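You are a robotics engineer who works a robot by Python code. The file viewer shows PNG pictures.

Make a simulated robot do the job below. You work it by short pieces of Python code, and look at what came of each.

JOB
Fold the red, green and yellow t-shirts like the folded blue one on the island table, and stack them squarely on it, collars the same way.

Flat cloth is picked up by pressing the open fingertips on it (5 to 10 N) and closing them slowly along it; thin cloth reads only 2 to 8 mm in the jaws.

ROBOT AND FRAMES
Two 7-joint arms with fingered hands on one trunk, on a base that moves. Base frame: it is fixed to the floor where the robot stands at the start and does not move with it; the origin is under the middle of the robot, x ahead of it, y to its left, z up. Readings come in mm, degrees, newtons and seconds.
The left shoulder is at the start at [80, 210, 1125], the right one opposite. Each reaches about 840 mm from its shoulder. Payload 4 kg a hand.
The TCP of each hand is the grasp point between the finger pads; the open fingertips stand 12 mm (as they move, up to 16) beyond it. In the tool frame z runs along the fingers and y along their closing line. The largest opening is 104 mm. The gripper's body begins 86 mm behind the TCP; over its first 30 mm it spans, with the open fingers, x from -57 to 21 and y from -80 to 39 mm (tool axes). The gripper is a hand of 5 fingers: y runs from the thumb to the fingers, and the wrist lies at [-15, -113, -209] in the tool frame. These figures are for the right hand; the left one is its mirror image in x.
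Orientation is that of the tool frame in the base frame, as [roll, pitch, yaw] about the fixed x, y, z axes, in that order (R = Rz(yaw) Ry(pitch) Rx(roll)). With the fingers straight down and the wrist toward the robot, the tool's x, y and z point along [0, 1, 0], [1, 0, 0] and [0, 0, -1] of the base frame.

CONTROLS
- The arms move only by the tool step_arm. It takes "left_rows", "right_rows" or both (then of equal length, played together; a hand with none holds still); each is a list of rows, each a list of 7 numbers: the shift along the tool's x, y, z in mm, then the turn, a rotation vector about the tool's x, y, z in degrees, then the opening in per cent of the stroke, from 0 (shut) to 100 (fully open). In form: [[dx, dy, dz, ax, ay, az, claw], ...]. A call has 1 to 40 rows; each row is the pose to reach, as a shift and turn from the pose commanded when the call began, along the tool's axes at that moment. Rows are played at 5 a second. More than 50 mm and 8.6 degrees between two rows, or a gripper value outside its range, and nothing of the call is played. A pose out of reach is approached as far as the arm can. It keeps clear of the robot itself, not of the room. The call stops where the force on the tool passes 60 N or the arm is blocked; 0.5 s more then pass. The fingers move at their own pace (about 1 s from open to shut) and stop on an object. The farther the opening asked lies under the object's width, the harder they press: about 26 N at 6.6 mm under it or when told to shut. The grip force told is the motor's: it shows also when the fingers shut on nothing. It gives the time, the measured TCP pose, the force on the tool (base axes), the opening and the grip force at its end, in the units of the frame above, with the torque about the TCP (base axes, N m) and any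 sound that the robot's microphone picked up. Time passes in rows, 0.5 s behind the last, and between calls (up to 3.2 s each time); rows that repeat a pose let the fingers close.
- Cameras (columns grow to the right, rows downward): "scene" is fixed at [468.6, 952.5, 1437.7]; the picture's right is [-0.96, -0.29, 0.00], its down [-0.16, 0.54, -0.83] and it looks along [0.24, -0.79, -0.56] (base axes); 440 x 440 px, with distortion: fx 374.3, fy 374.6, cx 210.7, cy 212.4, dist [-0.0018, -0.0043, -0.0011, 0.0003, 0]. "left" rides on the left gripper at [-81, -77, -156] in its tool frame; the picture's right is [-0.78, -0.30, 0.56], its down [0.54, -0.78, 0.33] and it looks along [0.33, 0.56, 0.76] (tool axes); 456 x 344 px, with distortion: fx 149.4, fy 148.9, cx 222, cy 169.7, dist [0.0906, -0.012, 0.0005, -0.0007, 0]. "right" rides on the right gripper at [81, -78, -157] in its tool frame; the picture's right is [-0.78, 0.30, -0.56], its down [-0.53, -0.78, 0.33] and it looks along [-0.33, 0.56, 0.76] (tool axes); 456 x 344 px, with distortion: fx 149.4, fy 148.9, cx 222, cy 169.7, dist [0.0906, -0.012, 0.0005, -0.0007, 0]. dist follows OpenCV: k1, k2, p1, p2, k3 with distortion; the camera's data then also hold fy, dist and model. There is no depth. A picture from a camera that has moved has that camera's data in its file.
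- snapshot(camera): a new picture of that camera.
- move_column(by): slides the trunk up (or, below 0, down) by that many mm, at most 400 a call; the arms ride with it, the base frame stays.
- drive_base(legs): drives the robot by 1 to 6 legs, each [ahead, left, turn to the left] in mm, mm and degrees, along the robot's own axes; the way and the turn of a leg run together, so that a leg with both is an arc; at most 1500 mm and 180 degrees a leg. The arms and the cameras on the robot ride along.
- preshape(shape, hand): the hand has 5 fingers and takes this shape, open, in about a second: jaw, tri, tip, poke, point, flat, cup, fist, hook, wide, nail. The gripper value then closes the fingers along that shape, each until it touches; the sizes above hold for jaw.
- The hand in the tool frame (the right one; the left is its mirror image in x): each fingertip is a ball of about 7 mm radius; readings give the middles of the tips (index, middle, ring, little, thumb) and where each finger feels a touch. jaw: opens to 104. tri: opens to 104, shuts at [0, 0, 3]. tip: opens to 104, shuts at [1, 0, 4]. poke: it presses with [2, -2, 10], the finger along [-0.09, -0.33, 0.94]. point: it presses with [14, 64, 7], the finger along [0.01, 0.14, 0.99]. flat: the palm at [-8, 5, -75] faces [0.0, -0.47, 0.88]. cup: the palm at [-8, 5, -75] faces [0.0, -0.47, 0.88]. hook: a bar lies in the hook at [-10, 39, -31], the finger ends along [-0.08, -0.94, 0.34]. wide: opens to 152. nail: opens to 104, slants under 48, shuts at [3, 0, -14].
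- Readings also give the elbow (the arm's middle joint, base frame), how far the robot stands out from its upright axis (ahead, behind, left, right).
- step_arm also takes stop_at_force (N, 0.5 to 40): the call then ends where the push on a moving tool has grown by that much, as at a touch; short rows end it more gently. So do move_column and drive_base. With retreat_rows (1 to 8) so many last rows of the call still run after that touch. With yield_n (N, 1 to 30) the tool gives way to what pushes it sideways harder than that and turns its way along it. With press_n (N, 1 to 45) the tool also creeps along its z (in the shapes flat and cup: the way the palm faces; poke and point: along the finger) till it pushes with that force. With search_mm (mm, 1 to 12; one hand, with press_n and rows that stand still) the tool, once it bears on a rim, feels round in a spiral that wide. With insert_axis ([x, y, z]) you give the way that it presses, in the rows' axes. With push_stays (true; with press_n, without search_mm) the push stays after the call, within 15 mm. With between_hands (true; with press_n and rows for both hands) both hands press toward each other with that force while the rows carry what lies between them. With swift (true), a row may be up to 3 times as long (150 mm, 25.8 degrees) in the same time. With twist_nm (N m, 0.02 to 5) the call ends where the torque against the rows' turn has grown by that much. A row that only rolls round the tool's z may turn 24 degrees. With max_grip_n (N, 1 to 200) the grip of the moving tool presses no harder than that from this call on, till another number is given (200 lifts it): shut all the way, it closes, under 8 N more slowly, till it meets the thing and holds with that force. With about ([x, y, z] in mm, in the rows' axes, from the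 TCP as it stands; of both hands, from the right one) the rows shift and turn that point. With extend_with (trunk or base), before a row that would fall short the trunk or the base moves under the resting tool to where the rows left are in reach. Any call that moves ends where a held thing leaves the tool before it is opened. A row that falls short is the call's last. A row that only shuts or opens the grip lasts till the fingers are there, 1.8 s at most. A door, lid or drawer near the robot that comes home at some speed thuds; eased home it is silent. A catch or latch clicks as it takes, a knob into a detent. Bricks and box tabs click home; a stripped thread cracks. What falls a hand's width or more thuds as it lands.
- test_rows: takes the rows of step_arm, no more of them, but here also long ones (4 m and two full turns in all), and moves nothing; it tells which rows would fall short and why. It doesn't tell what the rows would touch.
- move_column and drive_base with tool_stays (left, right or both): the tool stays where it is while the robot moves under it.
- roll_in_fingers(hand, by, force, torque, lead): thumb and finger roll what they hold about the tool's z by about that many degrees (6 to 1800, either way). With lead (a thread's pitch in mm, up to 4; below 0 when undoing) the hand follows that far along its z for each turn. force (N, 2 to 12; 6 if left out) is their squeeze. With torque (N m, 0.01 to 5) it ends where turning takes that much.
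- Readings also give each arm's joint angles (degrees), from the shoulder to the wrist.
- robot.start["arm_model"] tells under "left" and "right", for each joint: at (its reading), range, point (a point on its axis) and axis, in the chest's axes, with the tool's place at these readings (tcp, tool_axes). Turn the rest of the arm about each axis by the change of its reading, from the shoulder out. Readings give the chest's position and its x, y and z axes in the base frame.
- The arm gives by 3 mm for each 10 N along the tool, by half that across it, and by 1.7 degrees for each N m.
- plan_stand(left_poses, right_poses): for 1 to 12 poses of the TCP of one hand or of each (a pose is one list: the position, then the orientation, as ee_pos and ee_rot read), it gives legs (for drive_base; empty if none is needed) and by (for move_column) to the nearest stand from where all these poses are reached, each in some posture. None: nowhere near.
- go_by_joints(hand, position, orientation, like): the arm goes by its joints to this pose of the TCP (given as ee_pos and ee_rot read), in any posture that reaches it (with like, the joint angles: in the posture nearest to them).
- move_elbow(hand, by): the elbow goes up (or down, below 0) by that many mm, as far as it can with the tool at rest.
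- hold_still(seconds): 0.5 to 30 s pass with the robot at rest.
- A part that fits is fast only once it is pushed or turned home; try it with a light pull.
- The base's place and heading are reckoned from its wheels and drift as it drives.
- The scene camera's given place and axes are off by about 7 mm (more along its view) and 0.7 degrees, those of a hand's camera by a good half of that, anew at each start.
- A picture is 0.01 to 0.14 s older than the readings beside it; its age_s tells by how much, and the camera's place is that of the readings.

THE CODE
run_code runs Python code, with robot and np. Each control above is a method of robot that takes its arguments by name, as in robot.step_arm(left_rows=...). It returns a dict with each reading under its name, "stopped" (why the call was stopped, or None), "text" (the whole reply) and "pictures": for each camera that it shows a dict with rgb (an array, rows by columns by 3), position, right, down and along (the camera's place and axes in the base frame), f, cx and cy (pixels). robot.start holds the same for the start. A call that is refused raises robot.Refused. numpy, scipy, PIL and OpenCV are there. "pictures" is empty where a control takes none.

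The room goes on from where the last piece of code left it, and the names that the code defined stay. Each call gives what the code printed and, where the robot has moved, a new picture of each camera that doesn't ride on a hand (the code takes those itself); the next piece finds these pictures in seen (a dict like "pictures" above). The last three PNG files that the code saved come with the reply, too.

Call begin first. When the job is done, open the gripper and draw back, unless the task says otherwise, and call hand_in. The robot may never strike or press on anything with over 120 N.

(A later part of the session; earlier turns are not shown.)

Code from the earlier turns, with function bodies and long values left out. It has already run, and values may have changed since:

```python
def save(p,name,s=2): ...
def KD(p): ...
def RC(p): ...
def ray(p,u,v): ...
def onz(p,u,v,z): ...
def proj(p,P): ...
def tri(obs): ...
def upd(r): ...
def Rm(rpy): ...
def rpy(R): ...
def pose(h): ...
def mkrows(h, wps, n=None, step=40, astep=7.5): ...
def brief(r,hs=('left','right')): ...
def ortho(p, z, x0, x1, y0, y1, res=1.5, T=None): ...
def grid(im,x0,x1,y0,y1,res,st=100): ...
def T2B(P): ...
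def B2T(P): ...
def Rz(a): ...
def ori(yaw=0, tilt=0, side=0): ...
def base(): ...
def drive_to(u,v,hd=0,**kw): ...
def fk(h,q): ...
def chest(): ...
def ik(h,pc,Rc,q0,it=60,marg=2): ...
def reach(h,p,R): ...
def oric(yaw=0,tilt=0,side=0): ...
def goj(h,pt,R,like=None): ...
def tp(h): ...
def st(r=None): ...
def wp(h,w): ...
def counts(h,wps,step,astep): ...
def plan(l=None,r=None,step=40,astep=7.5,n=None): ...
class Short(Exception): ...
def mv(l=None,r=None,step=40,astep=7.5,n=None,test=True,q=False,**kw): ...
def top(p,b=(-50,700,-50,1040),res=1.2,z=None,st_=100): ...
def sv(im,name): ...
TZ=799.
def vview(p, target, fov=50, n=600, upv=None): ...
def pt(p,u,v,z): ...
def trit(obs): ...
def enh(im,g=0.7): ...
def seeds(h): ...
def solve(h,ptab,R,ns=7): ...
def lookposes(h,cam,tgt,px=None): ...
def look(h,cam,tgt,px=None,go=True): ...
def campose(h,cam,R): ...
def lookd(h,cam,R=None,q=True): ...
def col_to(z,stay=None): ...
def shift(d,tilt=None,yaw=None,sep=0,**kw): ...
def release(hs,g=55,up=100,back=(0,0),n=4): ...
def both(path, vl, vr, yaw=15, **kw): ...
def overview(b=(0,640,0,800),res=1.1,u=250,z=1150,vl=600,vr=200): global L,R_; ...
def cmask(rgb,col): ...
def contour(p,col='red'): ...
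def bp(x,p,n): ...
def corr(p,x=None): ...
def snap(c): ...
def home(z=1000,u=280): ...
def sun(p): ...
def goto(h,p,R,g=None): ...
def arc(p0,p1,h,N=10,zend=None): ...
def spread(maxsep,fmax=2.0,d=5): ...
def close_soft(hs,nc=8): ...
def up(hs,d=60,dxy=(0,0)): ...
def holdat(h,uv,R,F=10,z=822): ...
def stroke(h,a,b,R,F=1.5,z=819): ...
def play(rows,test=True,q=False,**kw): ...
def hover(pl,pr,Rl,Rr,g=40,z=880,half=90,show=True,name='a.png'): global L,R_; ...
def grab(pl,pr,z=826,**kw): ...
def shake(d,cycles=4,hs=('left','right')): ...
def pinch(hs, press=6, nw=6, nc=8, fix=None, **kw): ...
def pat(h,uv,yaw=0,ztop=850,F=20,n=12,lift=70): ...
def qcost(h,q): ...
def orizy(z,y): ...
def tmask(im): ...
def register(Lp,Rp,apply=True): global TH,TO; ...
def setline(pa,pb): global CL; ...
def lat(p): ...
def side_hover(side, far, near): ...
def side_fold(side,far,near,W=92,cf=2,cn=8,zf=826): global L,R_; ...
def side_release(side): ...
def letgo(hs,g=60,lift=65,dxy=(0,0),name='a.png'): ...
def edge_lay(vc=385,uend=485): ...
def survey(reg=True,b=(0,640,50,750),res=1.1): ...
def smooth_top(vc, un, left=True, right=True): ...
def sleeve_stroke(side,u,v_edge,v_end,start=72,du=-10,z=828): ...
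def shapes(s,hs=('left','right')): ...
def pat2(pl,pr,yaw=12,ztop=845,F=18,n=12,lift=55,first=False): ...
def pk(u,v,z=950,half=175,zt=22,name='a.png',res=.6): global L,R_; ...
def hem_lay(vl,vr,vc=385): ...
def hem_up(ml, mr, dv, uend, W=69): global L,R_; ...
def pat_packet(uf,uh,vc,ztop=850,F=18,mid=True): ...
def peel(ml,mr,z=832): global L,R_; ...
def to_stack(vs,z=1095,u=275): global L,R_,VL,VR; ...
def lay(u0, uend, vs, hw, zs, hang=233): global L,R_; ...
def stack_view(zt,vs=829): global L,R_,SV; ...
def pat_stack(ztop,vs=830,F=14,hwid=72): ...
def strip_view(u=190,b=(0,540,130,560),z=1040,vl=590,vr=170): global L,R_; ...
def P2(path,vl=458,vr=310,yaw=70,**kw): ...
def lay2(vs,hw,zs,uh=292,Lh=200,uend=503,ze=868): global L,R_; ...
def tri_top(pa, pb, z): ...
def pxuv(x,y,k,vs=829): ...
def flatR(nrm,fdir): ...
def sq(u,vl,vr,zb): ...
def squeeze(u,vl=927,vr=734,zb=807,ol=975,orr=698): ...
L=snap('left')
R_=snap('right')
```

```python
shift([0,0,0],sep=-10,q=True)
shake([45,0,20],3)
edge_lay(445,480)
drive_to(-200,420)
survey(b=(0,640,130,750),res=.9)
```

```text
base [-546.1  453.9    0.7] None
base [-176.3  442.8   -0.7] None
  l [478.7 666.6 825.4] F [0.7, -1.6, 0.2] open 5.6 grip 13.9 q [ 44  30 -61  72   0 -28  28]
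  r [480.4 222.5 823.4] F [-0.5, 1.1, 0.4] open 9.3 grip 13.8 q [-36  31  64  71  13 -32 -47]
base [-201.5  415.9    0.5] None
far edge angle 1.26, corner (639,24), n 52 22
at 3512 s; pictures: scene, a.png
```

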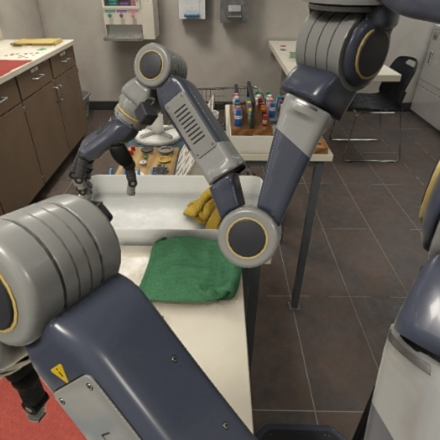

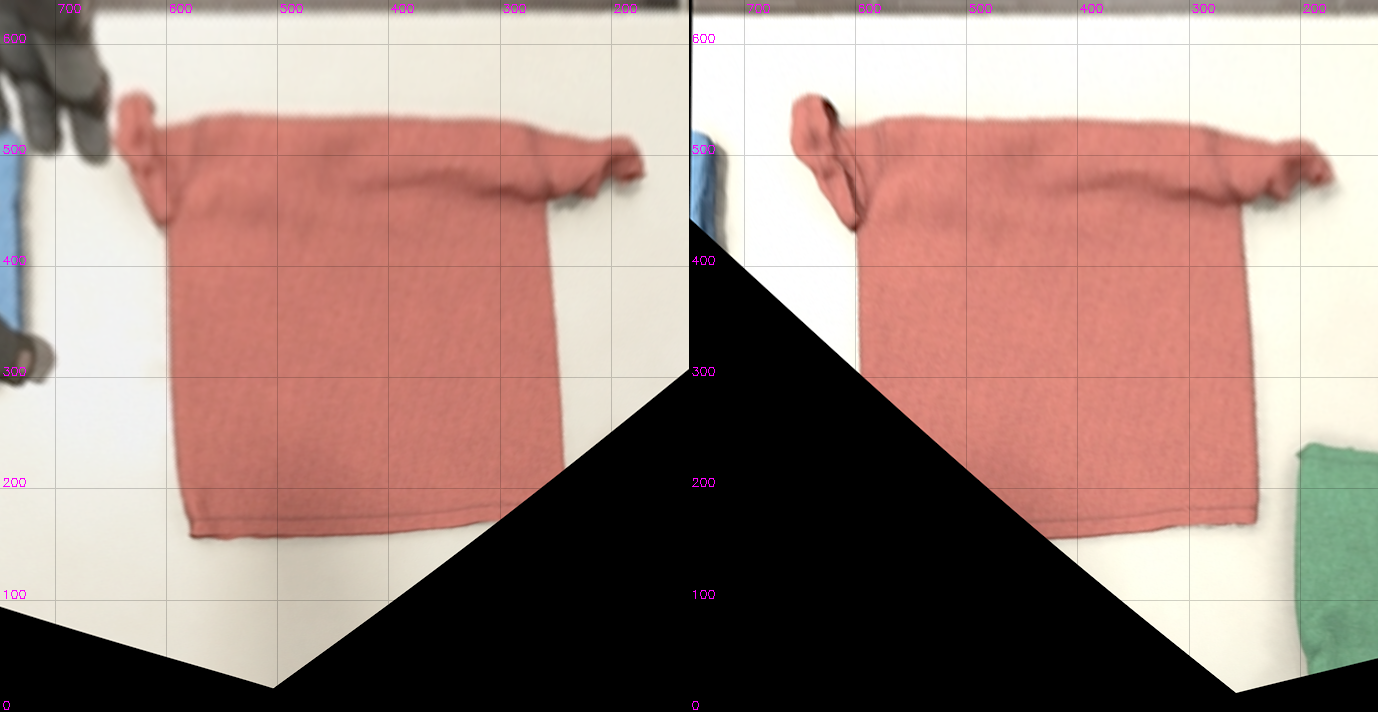

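```python
def hem_lay(vl,vr,vc=385,ue=72):
    drive_to(-175,vc)
    both([(585,1340,50)],vl,vr,yaw=15,step=25,q=True);upd(robot.hold_still(seconds=1))
    both([(570,1260,42),(450,1130,25),(300,980,10)],vl,vr,yaw=15,step=25,q=True)
    shift([-60,0,-50],q=True);r=upd(robot.drive_base(legs=[[-90,0,0]]))
    both([(110,865,0),(ue+8,832,0),(ue,822,0)],vl,vr,yaw=15,step=15)
    letgo(['left','right'],g=45,lift=120,name='b.png')
def hem_hang(ml,mr,vc,sepmax=330):
    hover(ml,mr,ori(-18,10),ori(18,10),g=44,z=890,half=70,name='c.png')
    grab(ml,mr,z=826,nw=7,press=7,nc=9)
    a,b=tp('left'),tp('right');u=base()[0]+540
    mv(l=[([a[0]+15,a[1],880],None),([u,a[1]-5,1050],ori(-15,15))],r=[([b[0]+15,b[1],880],None),([u,b[1]-5,1050],ori(15,15))],step=20)
    col_to(1440)
    both([(u,1370,35)],vc+148,vc-148,yaw=15,step=25,q=True)
    spread(sepmax,fmax=0.8,d=6)
    shake([55,0,25],4)
    global L,R_
    L=snap('left');R_=snap('right');sv(enh(np.hstack([L['rgb'],R_['rgb']]),.6),'a.png');st()
drive_to(-290,420);col_to(1260)
hem_hang((176,561),(187,257),435)
```

```text
base [-287.5  425.8   -0. ] None
pinched [('l', array([183., 561., 812.]), 8.7, 6.4), ('r', array([188., 260., 810.]), 8.6, 5.7)]
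  l [ 253.4  555.1 1045.7] F [-0.3, -0.5, 0.5] open 8.3 grip 14.3 q [ 40  41 -56 111  25 -78  19]
  r [ 253.   256.3 1046.5] F [-0.2, -0.9, 0.1] open 8.3 grip 14.2 q [-39  39  52 111  -3 -90 -36]
 sep 297 T 0.1; sep 308 T 0.3; sep 322 T 0.7; sep 328 T 1.6;
  l [ 251.7  599.7 1371.5] F [0.8, -1.5, -1.2] open 7.6 grip 14.1 q [ 46  49 -44 122  34 -76  17]
  r [ 250.4  269.2 1370.7] F [-1.0, 1.0, 0.0] open 8.3 grip 13.8 q [-37  51  47 122  -1 -93 -36]
at 3543 s; pictures: scene, c.png, a.png
```

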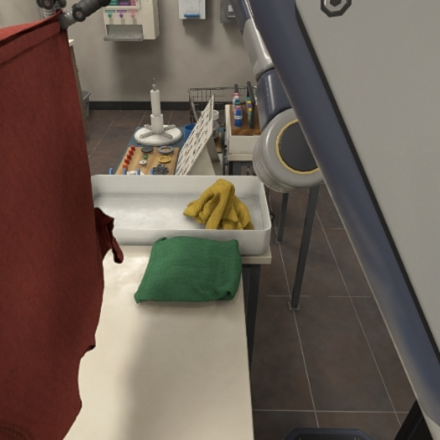

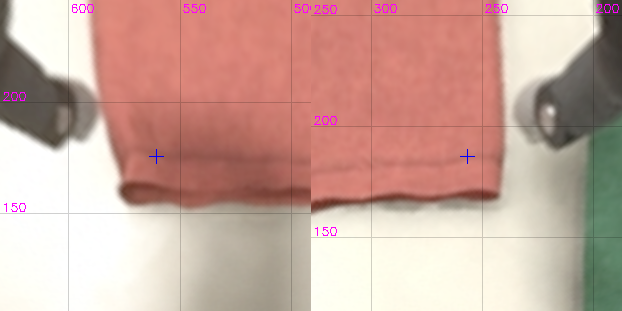

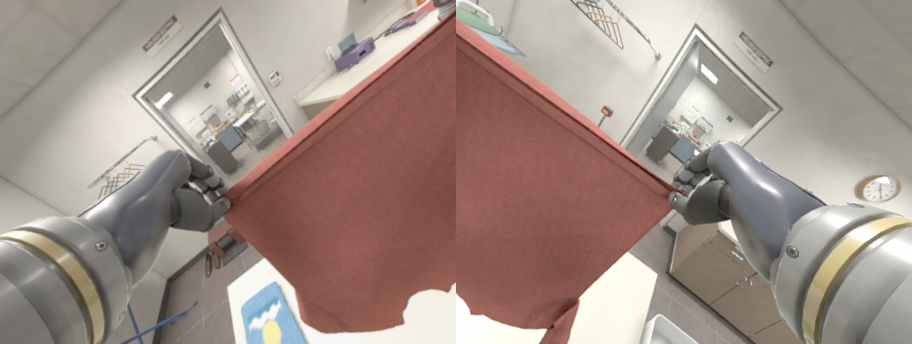

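```python
hem_lay(435+161,435-161,vc=435)
drive_to(-240,425)
col_to(1330);home();mv(l=[([200,640,1060],ori(-10,0))],r=[([200,200,1060],ori(10,0))],q=True)
L=snap('left');R_=snap('right');register(L,R_)
sv(enh(np.hstack([top(L,(0,640,130,750),.9),top(R_,(0,640,130,750),.9)])),'a.png')
```

```text
base [-176.9  432.3   -0.2] None
  l [ 75.3 595.7 820.5] F [0.9, -0.8, -0.2] open 5.2 grip 13.9 q [ 55 -24 -28  79  27 -34 -67]
  r [ 73.8 273.2 821.4] F [0.2, 0.8, 0.0] open 8.2 grip 13.8 q [-49 -22  24  80   1 -23  14]
base [-236.3  429.    -0.1] None
Traceback (most recent call last):
  File "code263", line 4, in <module>
    L=snap('left');R_=snap('right');register(L,R_)
                                    ~~~~~~~~^^^^^^
  File "code119", line 19, in register
    k=np.polyfit(far[:,1],far[:,0],1);ok=np.abs(np.polyval(k,far[:,1])-far[:,0])<7;k=np.polyfit(far[ok,1],far[ok,0],1)
                 ~~~^^^^^
IndexError: too many indices for array: array is 1-dimensional, but 2 were indexed
at 3579 s; pictures: scene, b.png
```

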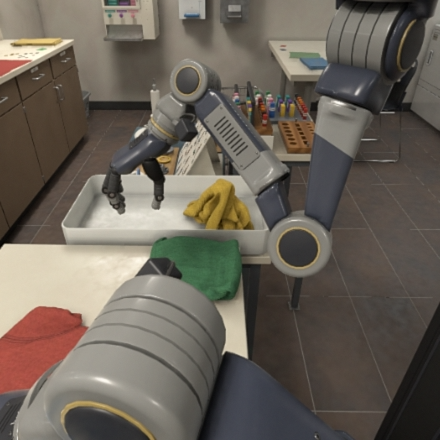

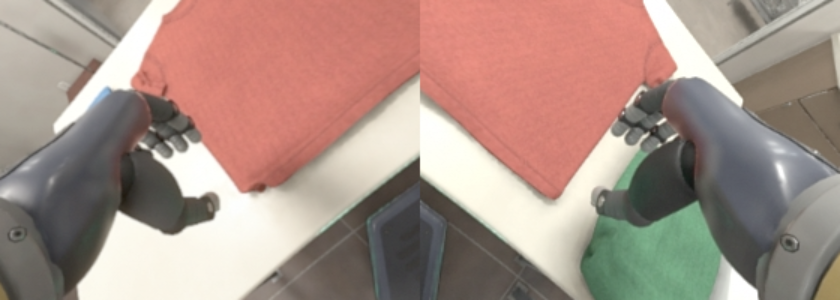

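```python
sv(enh(np.hstack([top(L,(0,660,130,750),.9,st_=50),top(R_,(0,660,130,750),.9,st_=50)])),'a.png')
```

```text
at 3579 s; pictures: a.png
```

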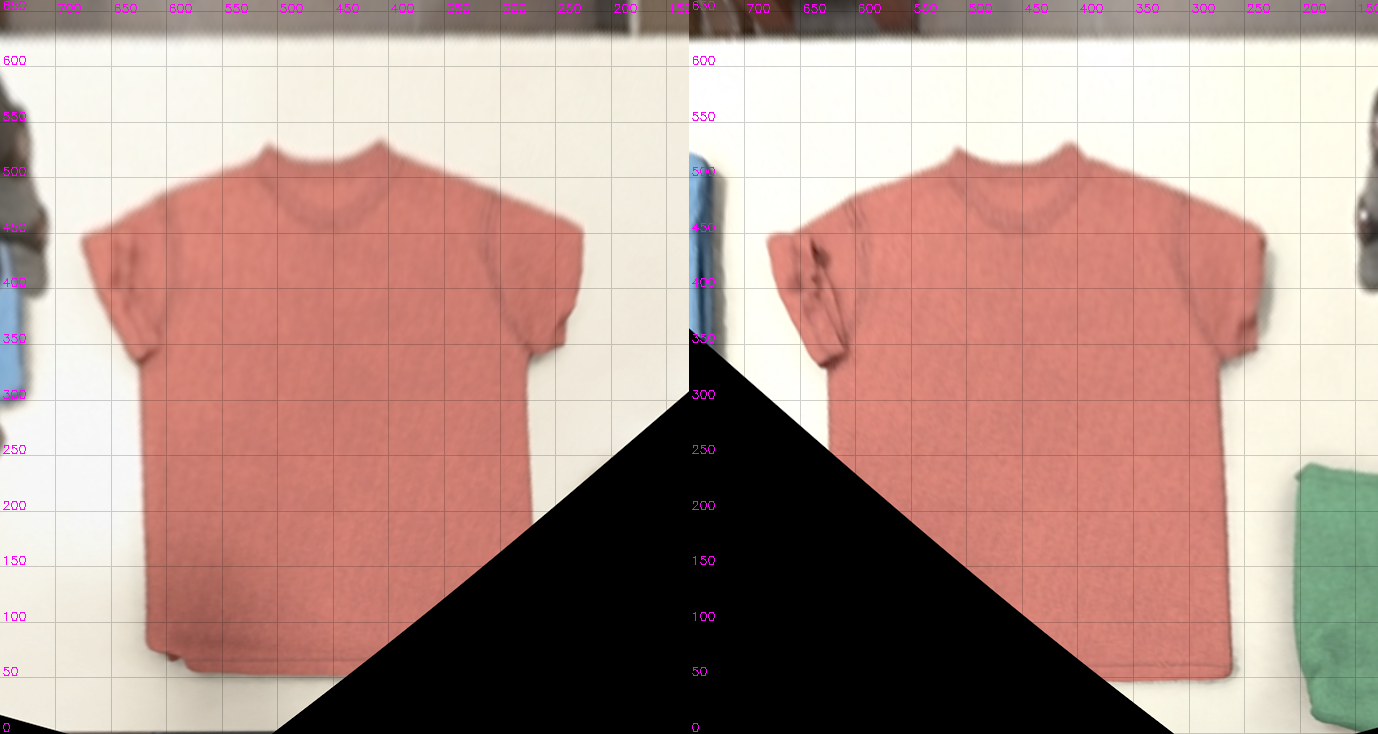

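```python
setline((50,440),(520,456));print(CL)
drive_to(-185,450);col_to(1240)
far=(428,658);near=(90,609)
side_hover(1,far,near);st()
```

```text
(array([ 50., 440.]), array([0.99942106, 0.03402284]), array([-0.03402284,  0.99942106]), np.float64(1.9497416721068854))
base [-189.3  451.     0.1] None
  l [427.1 657.7 899.6] F [0.1, -0.2, -0.3] open 28.6 grip 0.0 q [ 29  64 -54  40  83 -81 -78]
  r [ 90.  608.3 900.4] F [0.1, 0.1, -0.3] open 31.3 grip 0.1 q [-54  17   2 102  17 -86 -26]
at 3593 s; pictures: scene, a.png
```

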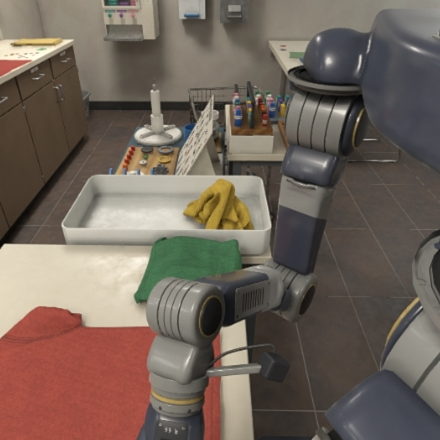

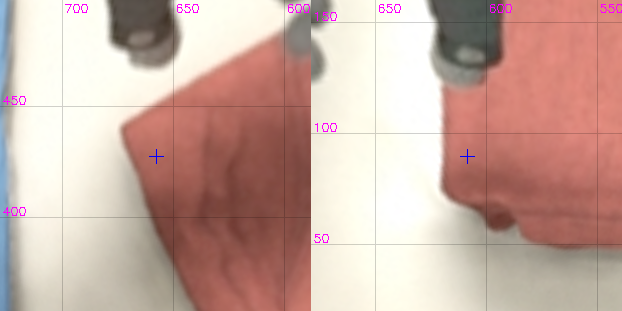

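```python
def fold_view(b_=(30,560,280,640)): sv(enh(np.hstack([top(L,b_,.8,z=TZ+8,st_=50),top(R_,b_,.8,z=TZ+8,st_=50)])),'a.png')
side_fold(1,(428,656),(88,612),W=82,cf=0,cn=-9)
fold_view()
```

```text
pinched [('l', array([432., 642., 815.]), 6.1, 7.0), ('r', array([ 85., 601., 811.]), 8.1, 7.4)]
left d 181 land [435. 436.]
right d 149 land [ 94. 439.]
  l [434.  438.8 820. ] F [-0.3, -0.6, 0.6] open 3.3 grip 14.8 q [-11  68 -56  11  77 -63 -66]
  r [ 95.4 435.7 822.5] F [-0.6, -0.3, -0.4] open 4.0 grip 14.0 q [-34 -19  20 107  61 -71 -77]
at 3605 s; pictures: scene, a.png
```

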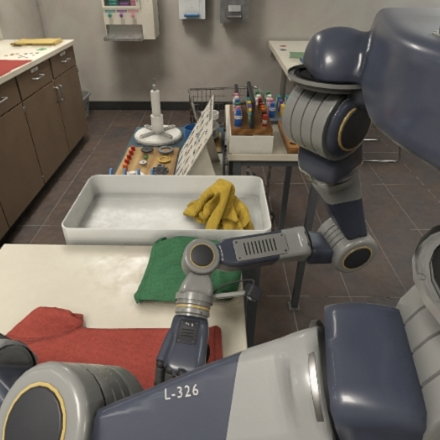

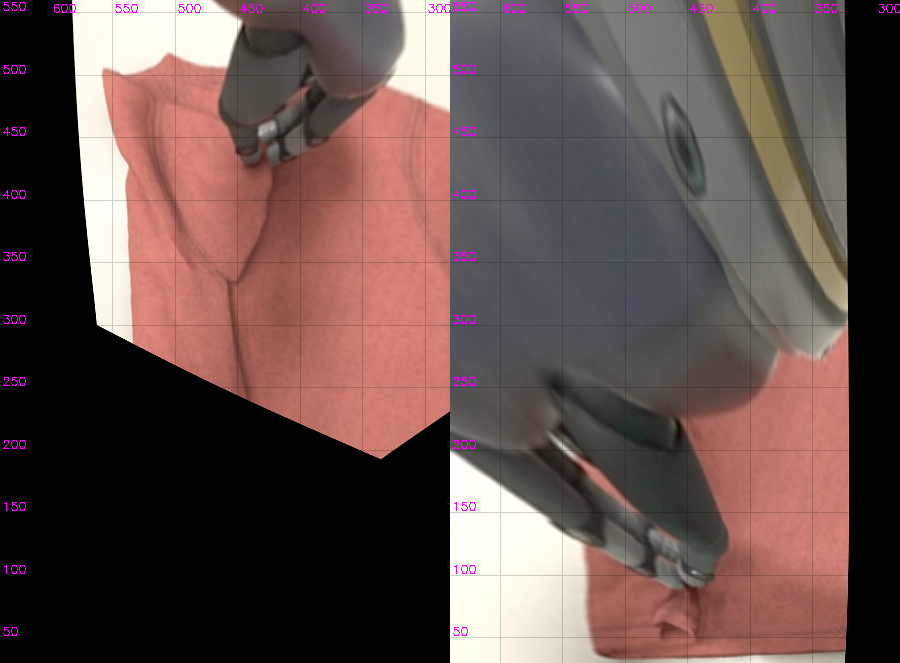

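```python
p=tp('left');mv(l=[(p+[-4,-9,12],None),(p+[-9,-20,8],None)],step=5,test=False,q=True)
L=snap('left');R_=snap('right');fold_view()
```

```text
at 3607 s; pictures: scene, a.png
```

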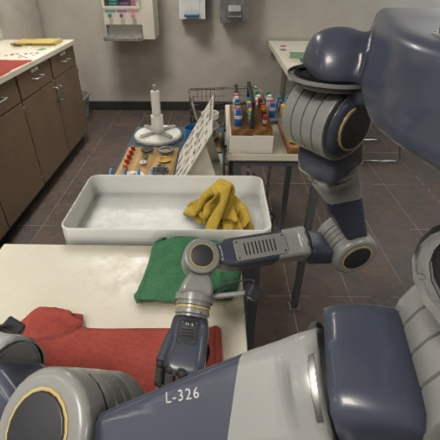

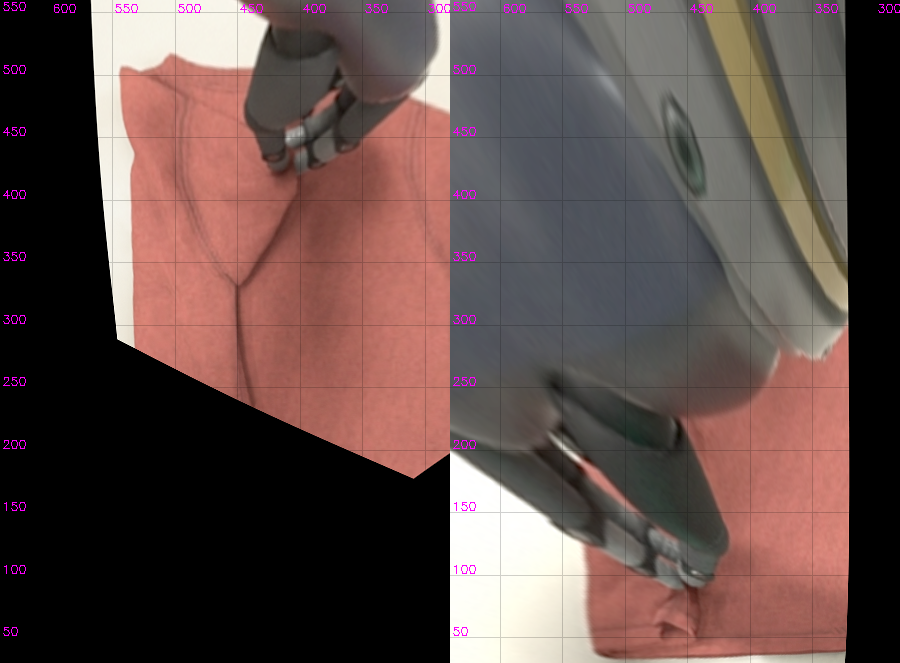

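```python
p=tp('left');mv(l=[(p+[-3,-8,-3],None)],step=5,test=False,q=True)
letgo(['left','right'],g=45,lift=110,dxy={'left':(0,-8),'right':(0,0)},name='b.png')
drive_to(-230,440);strip_view(u=170,b=(0,560,200,620),z=1030,vl=640,vr=230)
```

```text
base [-223.3  441.7   -0. ] None
at 3624 s; pictures: scene, b.png, a.png
```

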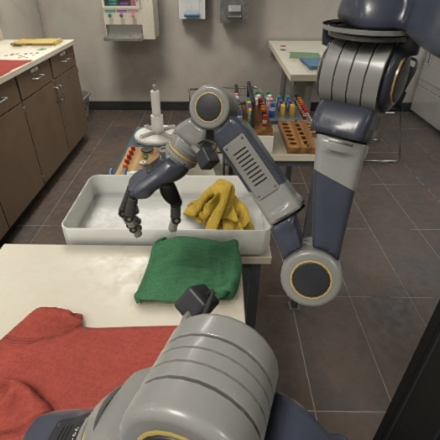

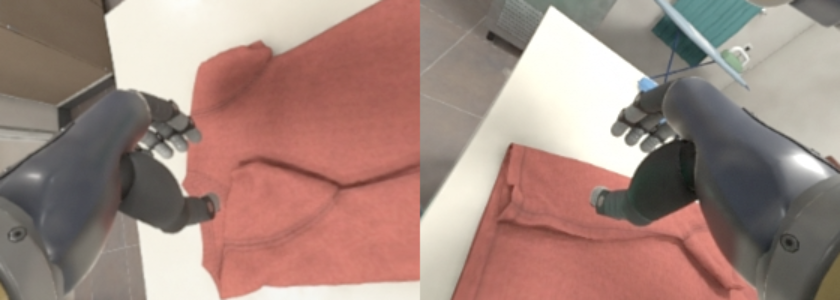

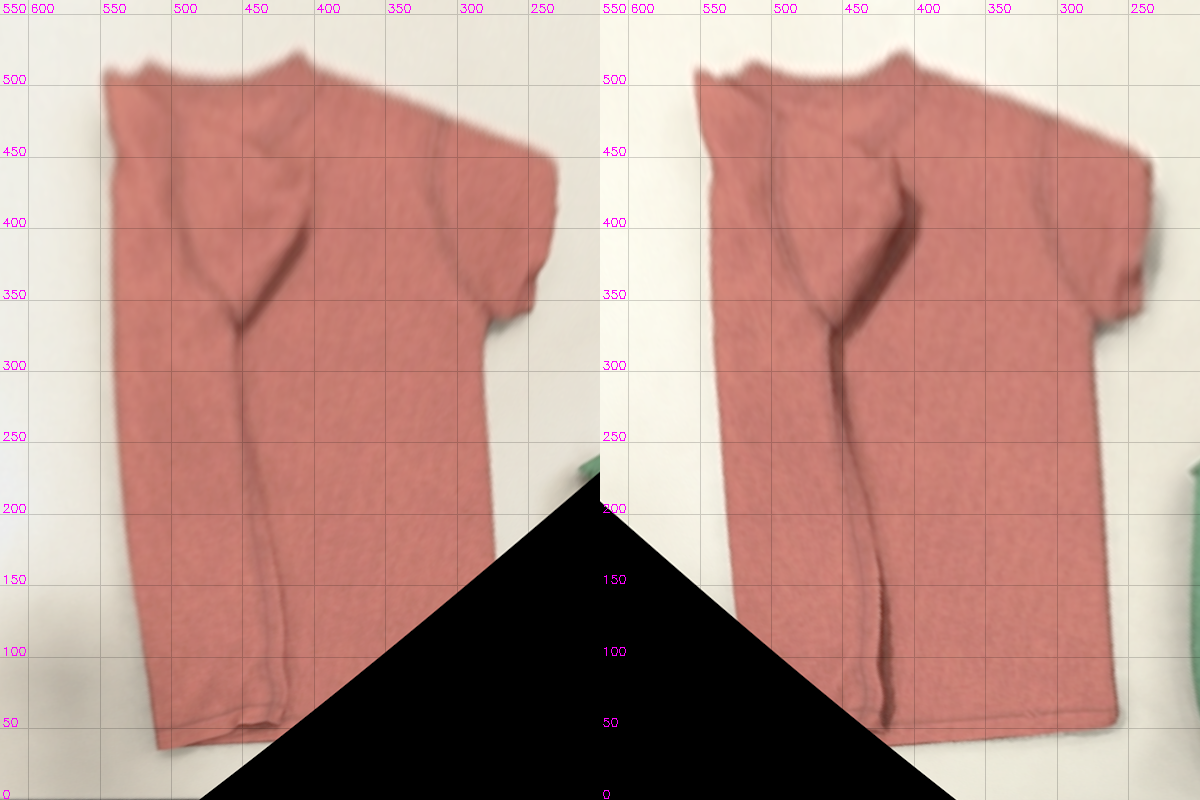

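```python
setline((45,435),(510,462));print(CL)
drive_to(-190,440);col_to(1240)
far=(431,246);near=(72,267)
side_hover(-1,far,near);st()
```

```text
(array([ 45., 435.]), array([0.99831851, 0.05796688]), array([-0.05796688,  0.99831851]), np.float64(3.3231204451354426))
base [-192.   439.6   -0.3] None
  l [ 72.8 264.8 899.8] F [0.4, 0.0, 0.1] open 32.2 grip 0.1 q [-12  26 -58 103  23 -79   1]
  r [431.1 246.3 901.6] F [0.2, 0.9, 0.0] open 31.3 grip 0.0 q [  -2   65   44   32   -3  -97 -102]
at 3638 s; pictures: scene, a.png
```

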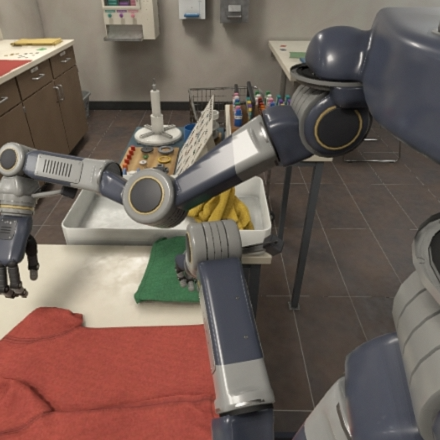

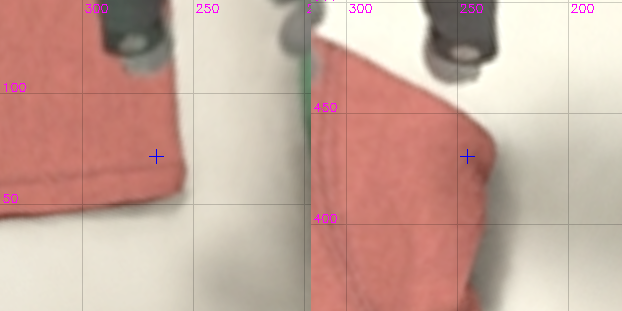

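```python
side_fold(-1,(428,250),(76,263),W=82,cf=-6,cn=-9,zf=834)
fold_view((30,560,280,640))
```

```text
pinched [('l', array([ 73., 276., 811.]), 7.9, 4.4), ('r', array([431., 263., 813.]), 12.5, 7.0)]
right d 185 land [414. 489.]
left d 152 land [ 66. 442.]
  l [ 65.  442.1 820.7] F [0.7, 0.0, 0.4] open 6.3 grip 14.0 q [ 16 -28 -16 112  50 -77 -87]
  r [412.2 490.2 831.8] F [0.6, 1.2, -0.1] open 4.6 grip 13.6 q [-24  68  34  12  -7 -68 -74]
at 3649 s; pictures: scene, a.png
```

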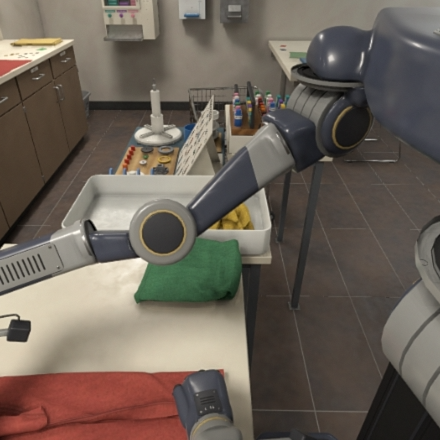

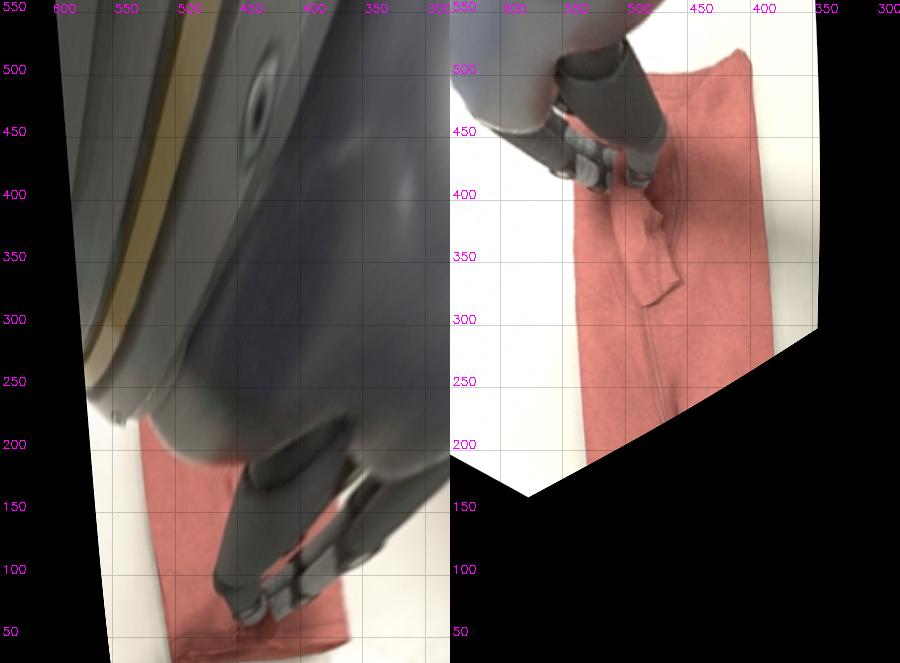

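```python
pl,pr=tp('left'),tp('right')
mv(l=[([66,415,865],None),([68,365,880],None),([68,335,865],None),([68,385,880],None),([67,420,850],None),([66,432,824],None)],
   r=[([416,455,885],None),([420,385,910],None),([422,340,895],None),([420,400,900],None),([417,445,865],None),([416,460,834],None)],step=12)
L=snap('left');R_=snap('right');fold_view((30,560,280,640))
```

```text
l [ 65.9 432.1 824.3] F [1.2, -0.3, -0.3] open 6.2 grip 13.8 q [ 16 -27 -18 112  48 -76 -85]
  r [415.7 460.1 833.3] F [0.9, 0.3, 0.2] open 4.6 grip 14.2 q [-23  65  37  18  -8 -73 -78]
at 3656 s; pictures: scene, a.png
```

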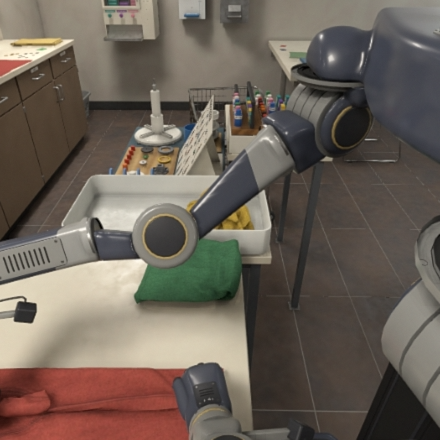

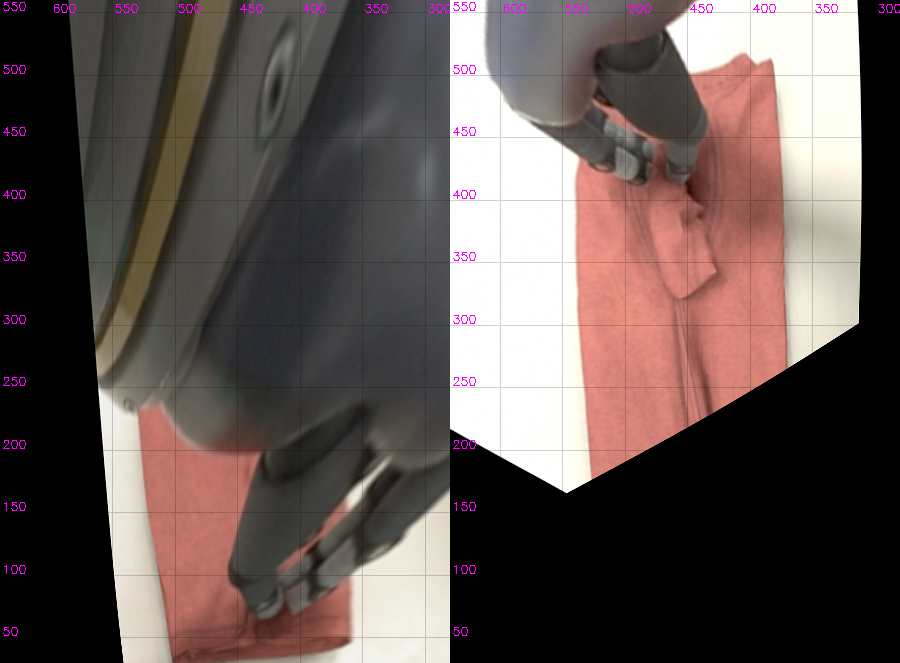

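```python
letgo(['left','right'],g=45,lift=110,dxy={'left':(0,0),'right':(0,6)},name='b.png')
home();shapes('flat')
mv(l=[([400,520,900],ori(-12,30))],r=[([400,395,900],ori(12,30))],q=True)
pat2([460,520],[460,400],ztop=850)
pat2([385,517],[385,395],ztop=850)
up(['left','right'],60);drive_to(-340,440)
pat2([270,512],[270,390],ztop=842)
pat2([160,502],[160,382],ztop=842)
up(['left','right'],120);shapes('jaw')
strip_view(u=130,b=(0,560,300,620),z=1030,vl=640,vr=250)
```

```text
pat [(-1, 27.3), (1, 16.2)] pat [(0, 17.5), (0, 17.9)] base [-338.   434.1    0.1] None
pat [(0, 19.0), (-1, 20.0)] pat [(-1, 17.9), (-1, 18.7)]
at 3715 s; pictures: scene, b.png, a.png
```

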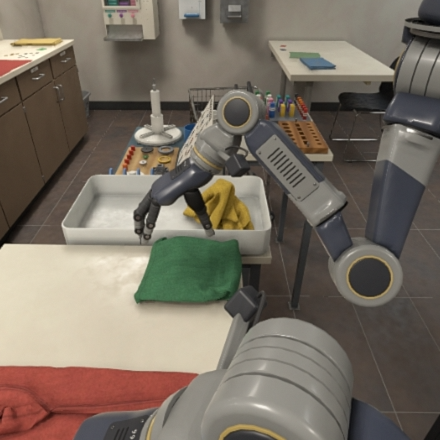

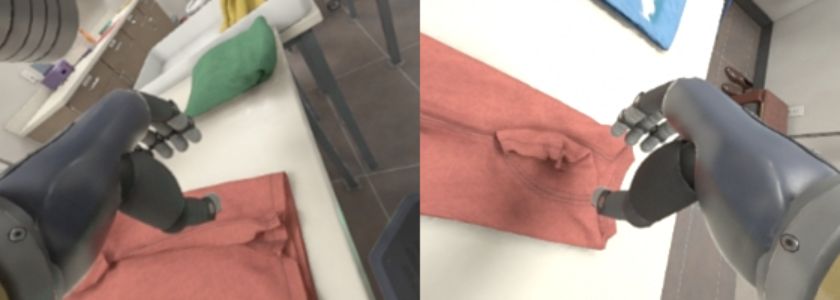

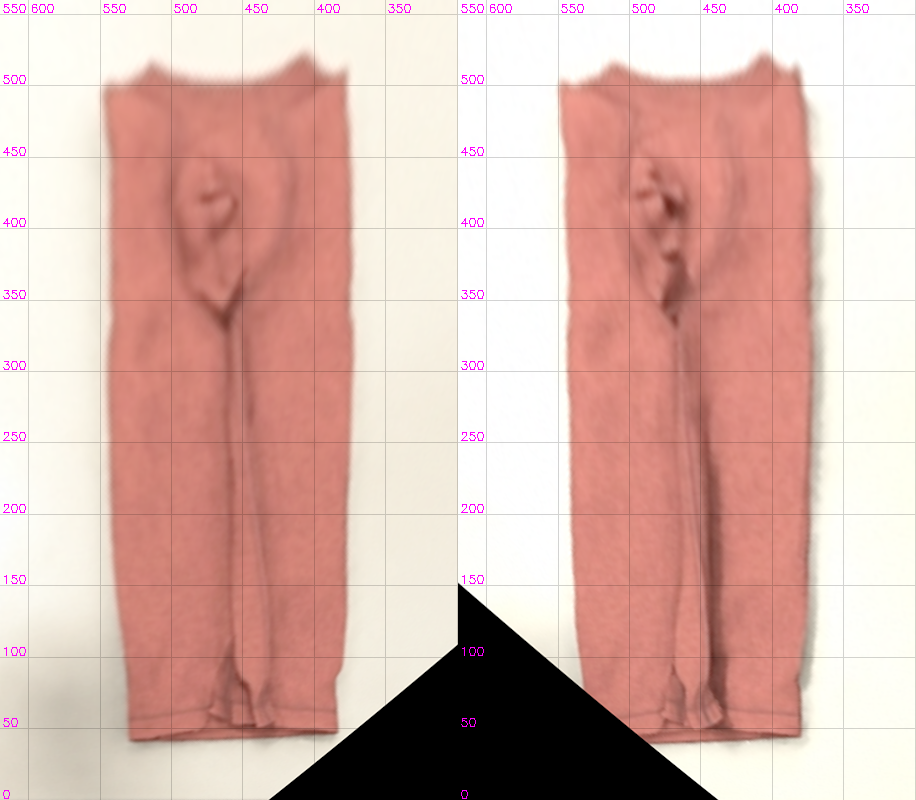

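```python
def hem_up(ml,mr,dv,uend,g=34,ex=4,drv=165):
    hover(ml,mr,ori(-20,12),ori(20,12),g=g,z=890,half=60,name='b.png')
    grab(ml,mr,z=828,nw=7,press=7,nc=8)
    a,b=tp('left'),tp('right');u0=(a[0]+b[0])/2;c0=(a[1]+b[1])/2;hw=(a[1]-b[1])/2+ex;Ln=uend-u0
    def P(f,z,t,off=0):
        c=c0+(dv-c0)*f;u=u0+Ln*f-off;e=(a[0]-b[0])/2*(1-f)
        return ([u+e,c+hw,z],ori(-20,t)),([u-e,c-hw,z],ori(20,t))
    ps=[P(.03,865,12),P(.17,945,5),P(.33,985,0)]
    mv(l=[p[0] for p in ps],r=[p[1] for p in ps],step=15,q=True)
    upd(robot.drive_base(legs=[[drv,0,0]]))
    ps=[P(.82,935,-5),P(.96,862,-12)]
    mv(l=[p[0] for p in ps],r=[p[1] for p in ps],step=15)
    global L,R_
    L=snap('left');R_=snap('right');b_=(uend-260,uend+90,dv-140,dv+140);sv(enh(np.hstack([top(L,b_,.7,z=TZ+18,st_=50),top(R_,b_,.7,z=TZ+18,st_=50)])),'a.png')
drive_to(-300,455);col_to(1260)
hem_up((57,513),(60,400),461,512)
```

```text
base [-304.4  456.9    0.4] None
pinched [('l', array([ 60., 509., 812.]), 7.2, 8.7), ('r', array([ 65., 403., 810.]), 13.3, 7.2)]
  l [492.9 517.2 862.4] F [0.1, -1.1, 0.2] open 6.2 grip 14.2 q [  8  59 -62  48  43 -62  14]
  r [493.9 402.6 861.7] F [0.6, -0.4, 0.9] open 7.4 grip 14.0 q [-31  53  46  49 -26 -68 -23]
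at 3741 s; pictures: scene, b.png, a.png
```

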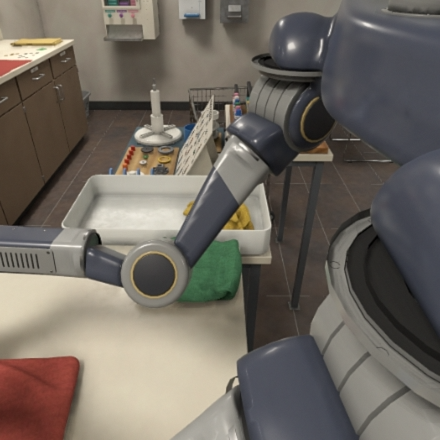

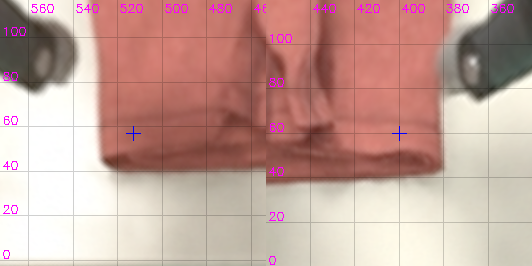

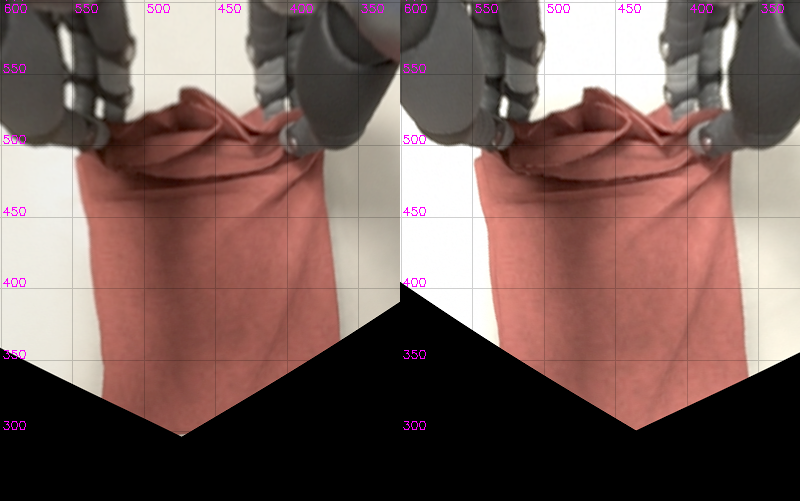

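```python
both([(512,842,-14)],521,400,yaw=20,step=8)
S=snap('scene');im=top(S,(200,400,330,560),.5,z=822,st_=50);sv(enh(im,.6),'a.png')
print(pt(S,246,420,799).round(),pt(S,240,247,799).round())
```

```text
l [512.6 519.9 842.1] F [0.3, -1.1, 0.8] open 6.2 grip 13.9 q [  2  61 -60  34  47 -58   7]
  r [511.4 401.6 841. ] F [-0.7, 0.8, 0.2] open 7.3 grip 14.2 q [-26  57  45  37 -28 -63 -21]
[  9. 415. 799.] [-69. -35. 799.]
at 3742 s; pictures: scene, a.png
```

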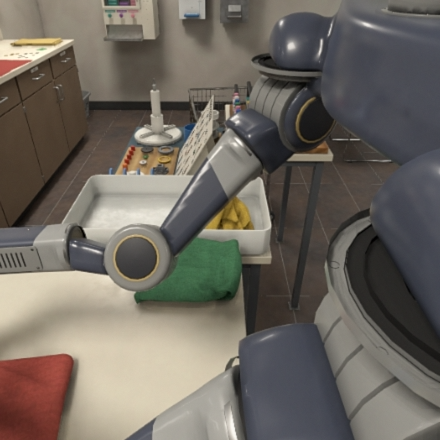

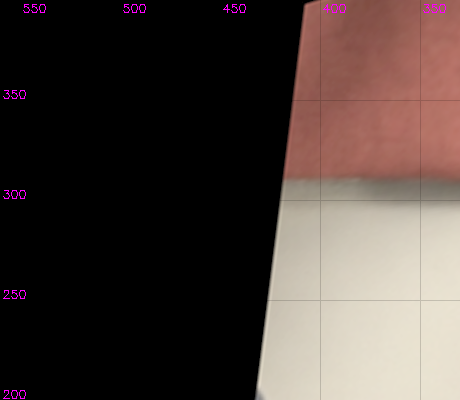

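```python
both([(514,830,-14)],521,400,yaw=20,step=8,q=True)
letgo(['left','right'],g=50,lift=100,dxy=(18,0),name='b.png')
pk(425,460)
```

```text
at 3751 s; pictures: scene, b.png, a.png
```

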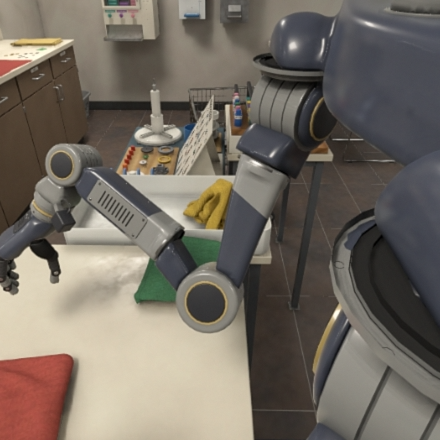

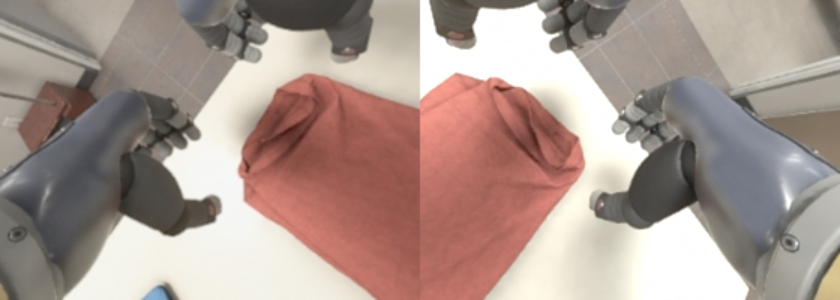

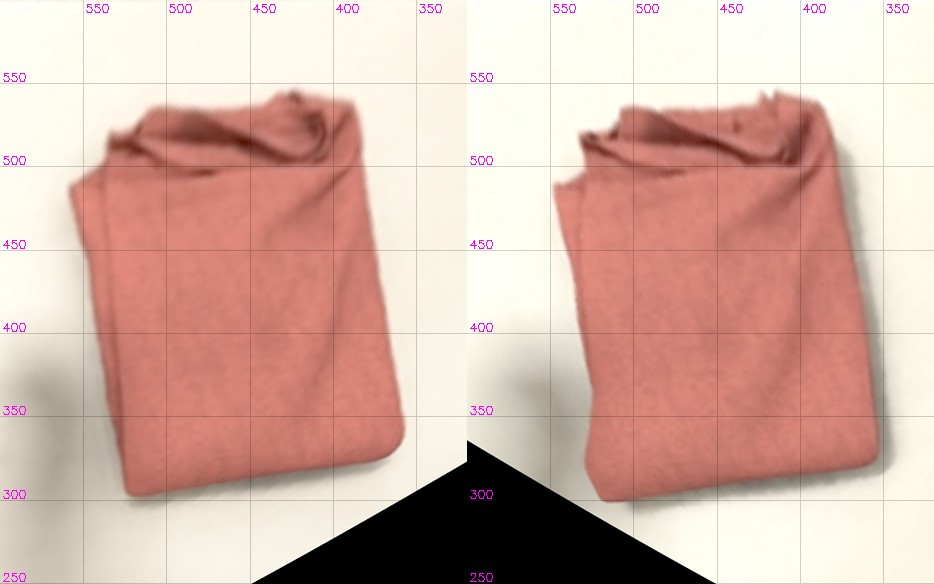

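```python
drive_to(-110,440);home()
holdat('left',(400,485),ori(-55,0),F=8,z=835)
stroke('right',(480,412),(580,424),ori(30,10),F=1.2,z=834)
up(['left'],60)
holdat('right',(405,410),ori(55,0),F=8,z=835)
stroke('left',(470,505),(575,518),ori(-20,10),F=1.2,z=834)
stroke('left',(478,465),(578,478),ori(-30,10),F=1.2,z=834)
up(['right'],60)
pk(435,460)
```

```text
base [-111.4  439.1   -0. ] None
at 3795 s; pictures: scene, a.png
```

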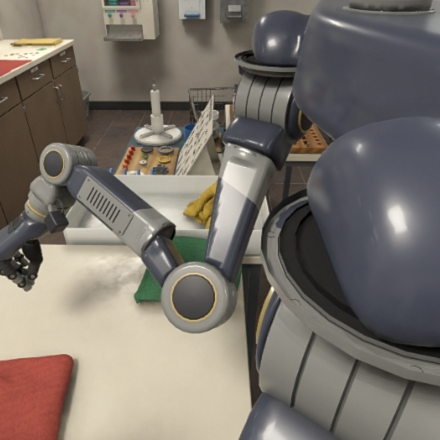

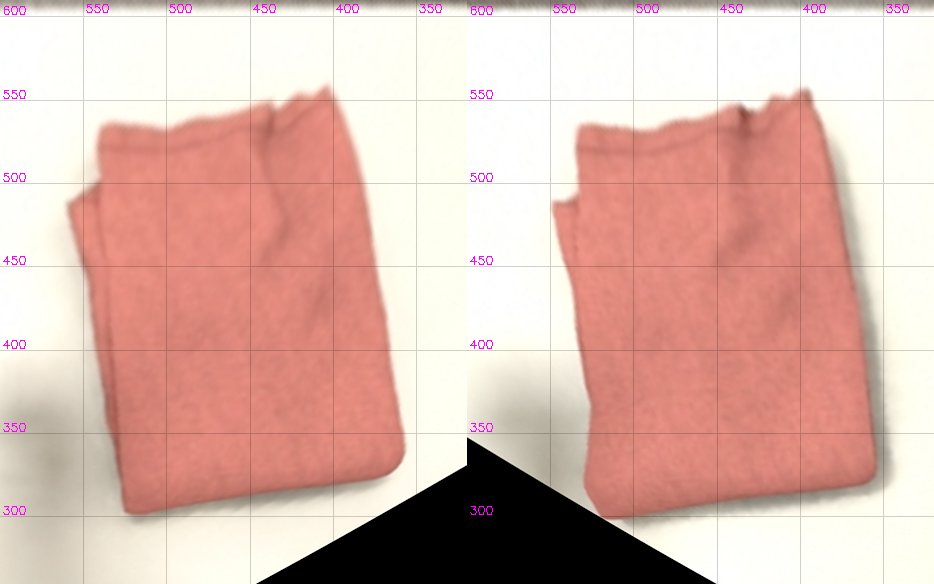

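```python
drive_to(-170,445)
hover((313,503),(330,381),ori(-7,0),ori(23,0),g=40,z=900,half=70)
```

```text
base [-167.8  441.2   -0. ] None
at 3800 s; pictures: scene, a.png
```

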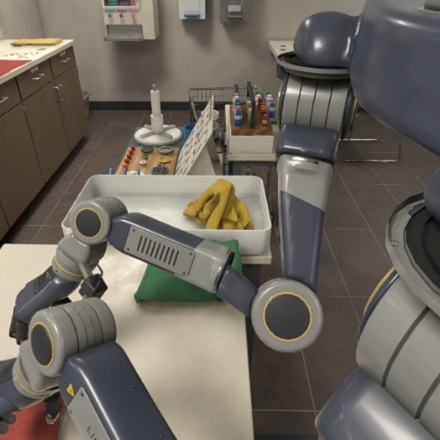

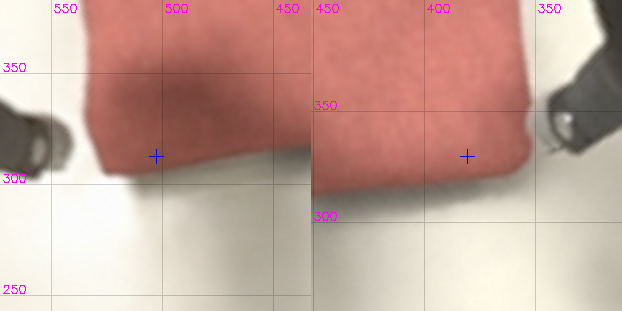

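```python
def peel(ml,mr,z=832,zh=1095):
    grab(ml,mr,z=z,nw=8,press=8,nc=9)
    a,b=tp('left'),tp('right');c=(a+b)/2;h=np.hypot(*(a-b)[:2])/2;an=np.degrees(np.arctan2(b[0]-a[0],a[1]-b[1]))
    Wl=[];Wr=[]
    for d,zz,t,f in((12,870,0,1),(75,965,0,1),(125,1035,8,1),(115,zh,8,1),(110,zh,8,0)):
        r=np.radians(an);cc=c[:2]+d*np.array([np.cos(r),np.sin(r)]);r*=f;e=np.array([-np.sin(r),np.cos(r)])*h
        Wl.append(([*(cc+e),zz],ori(an*f-15,t)));Wr.append(([*(cc-e),zz],ori(an*f+15,t)))
    mv(l=Wl,r=Wr,step=15)
    return h
peel((313,503),(327,381))
hw=to_stack(826,z=1095,u=345);print(hw)
```

```text
pinched [('l', array([313., 501., 818.]), 15.6, 8.5), ('r', array([327., 382., 818.]), 13.8, 7.9)]
  l [ 430.4  514.5 1088.3] F [0.1, 0.3, -0.7] open 9.6 grip 14.1 q [ 20  63 -52  89  33 -85  28]
  r [ 430.4  393.4 1088. ] F [0.1, -0.1, 0.2] open 10.0 grip 13.7 q [-53  68  60  88 -38 -81 -34]
base [-91.6 600.7  11.6] None
  l [ 346.8  887.2 1094.6] F [0.0, -0.5, -0.9] open 9.5 grip 14.5 q [ 46  54 -46 111  53 -98   6]
  r [ 343.9  764.7 1095.1] F [-0.3, 0.3, 0.1] open 9.9 grip 13.9 q [-82  64  53  97 -62 -86   0]
60.58122346075976
at 3824 s; pictures: scene, a.png
```

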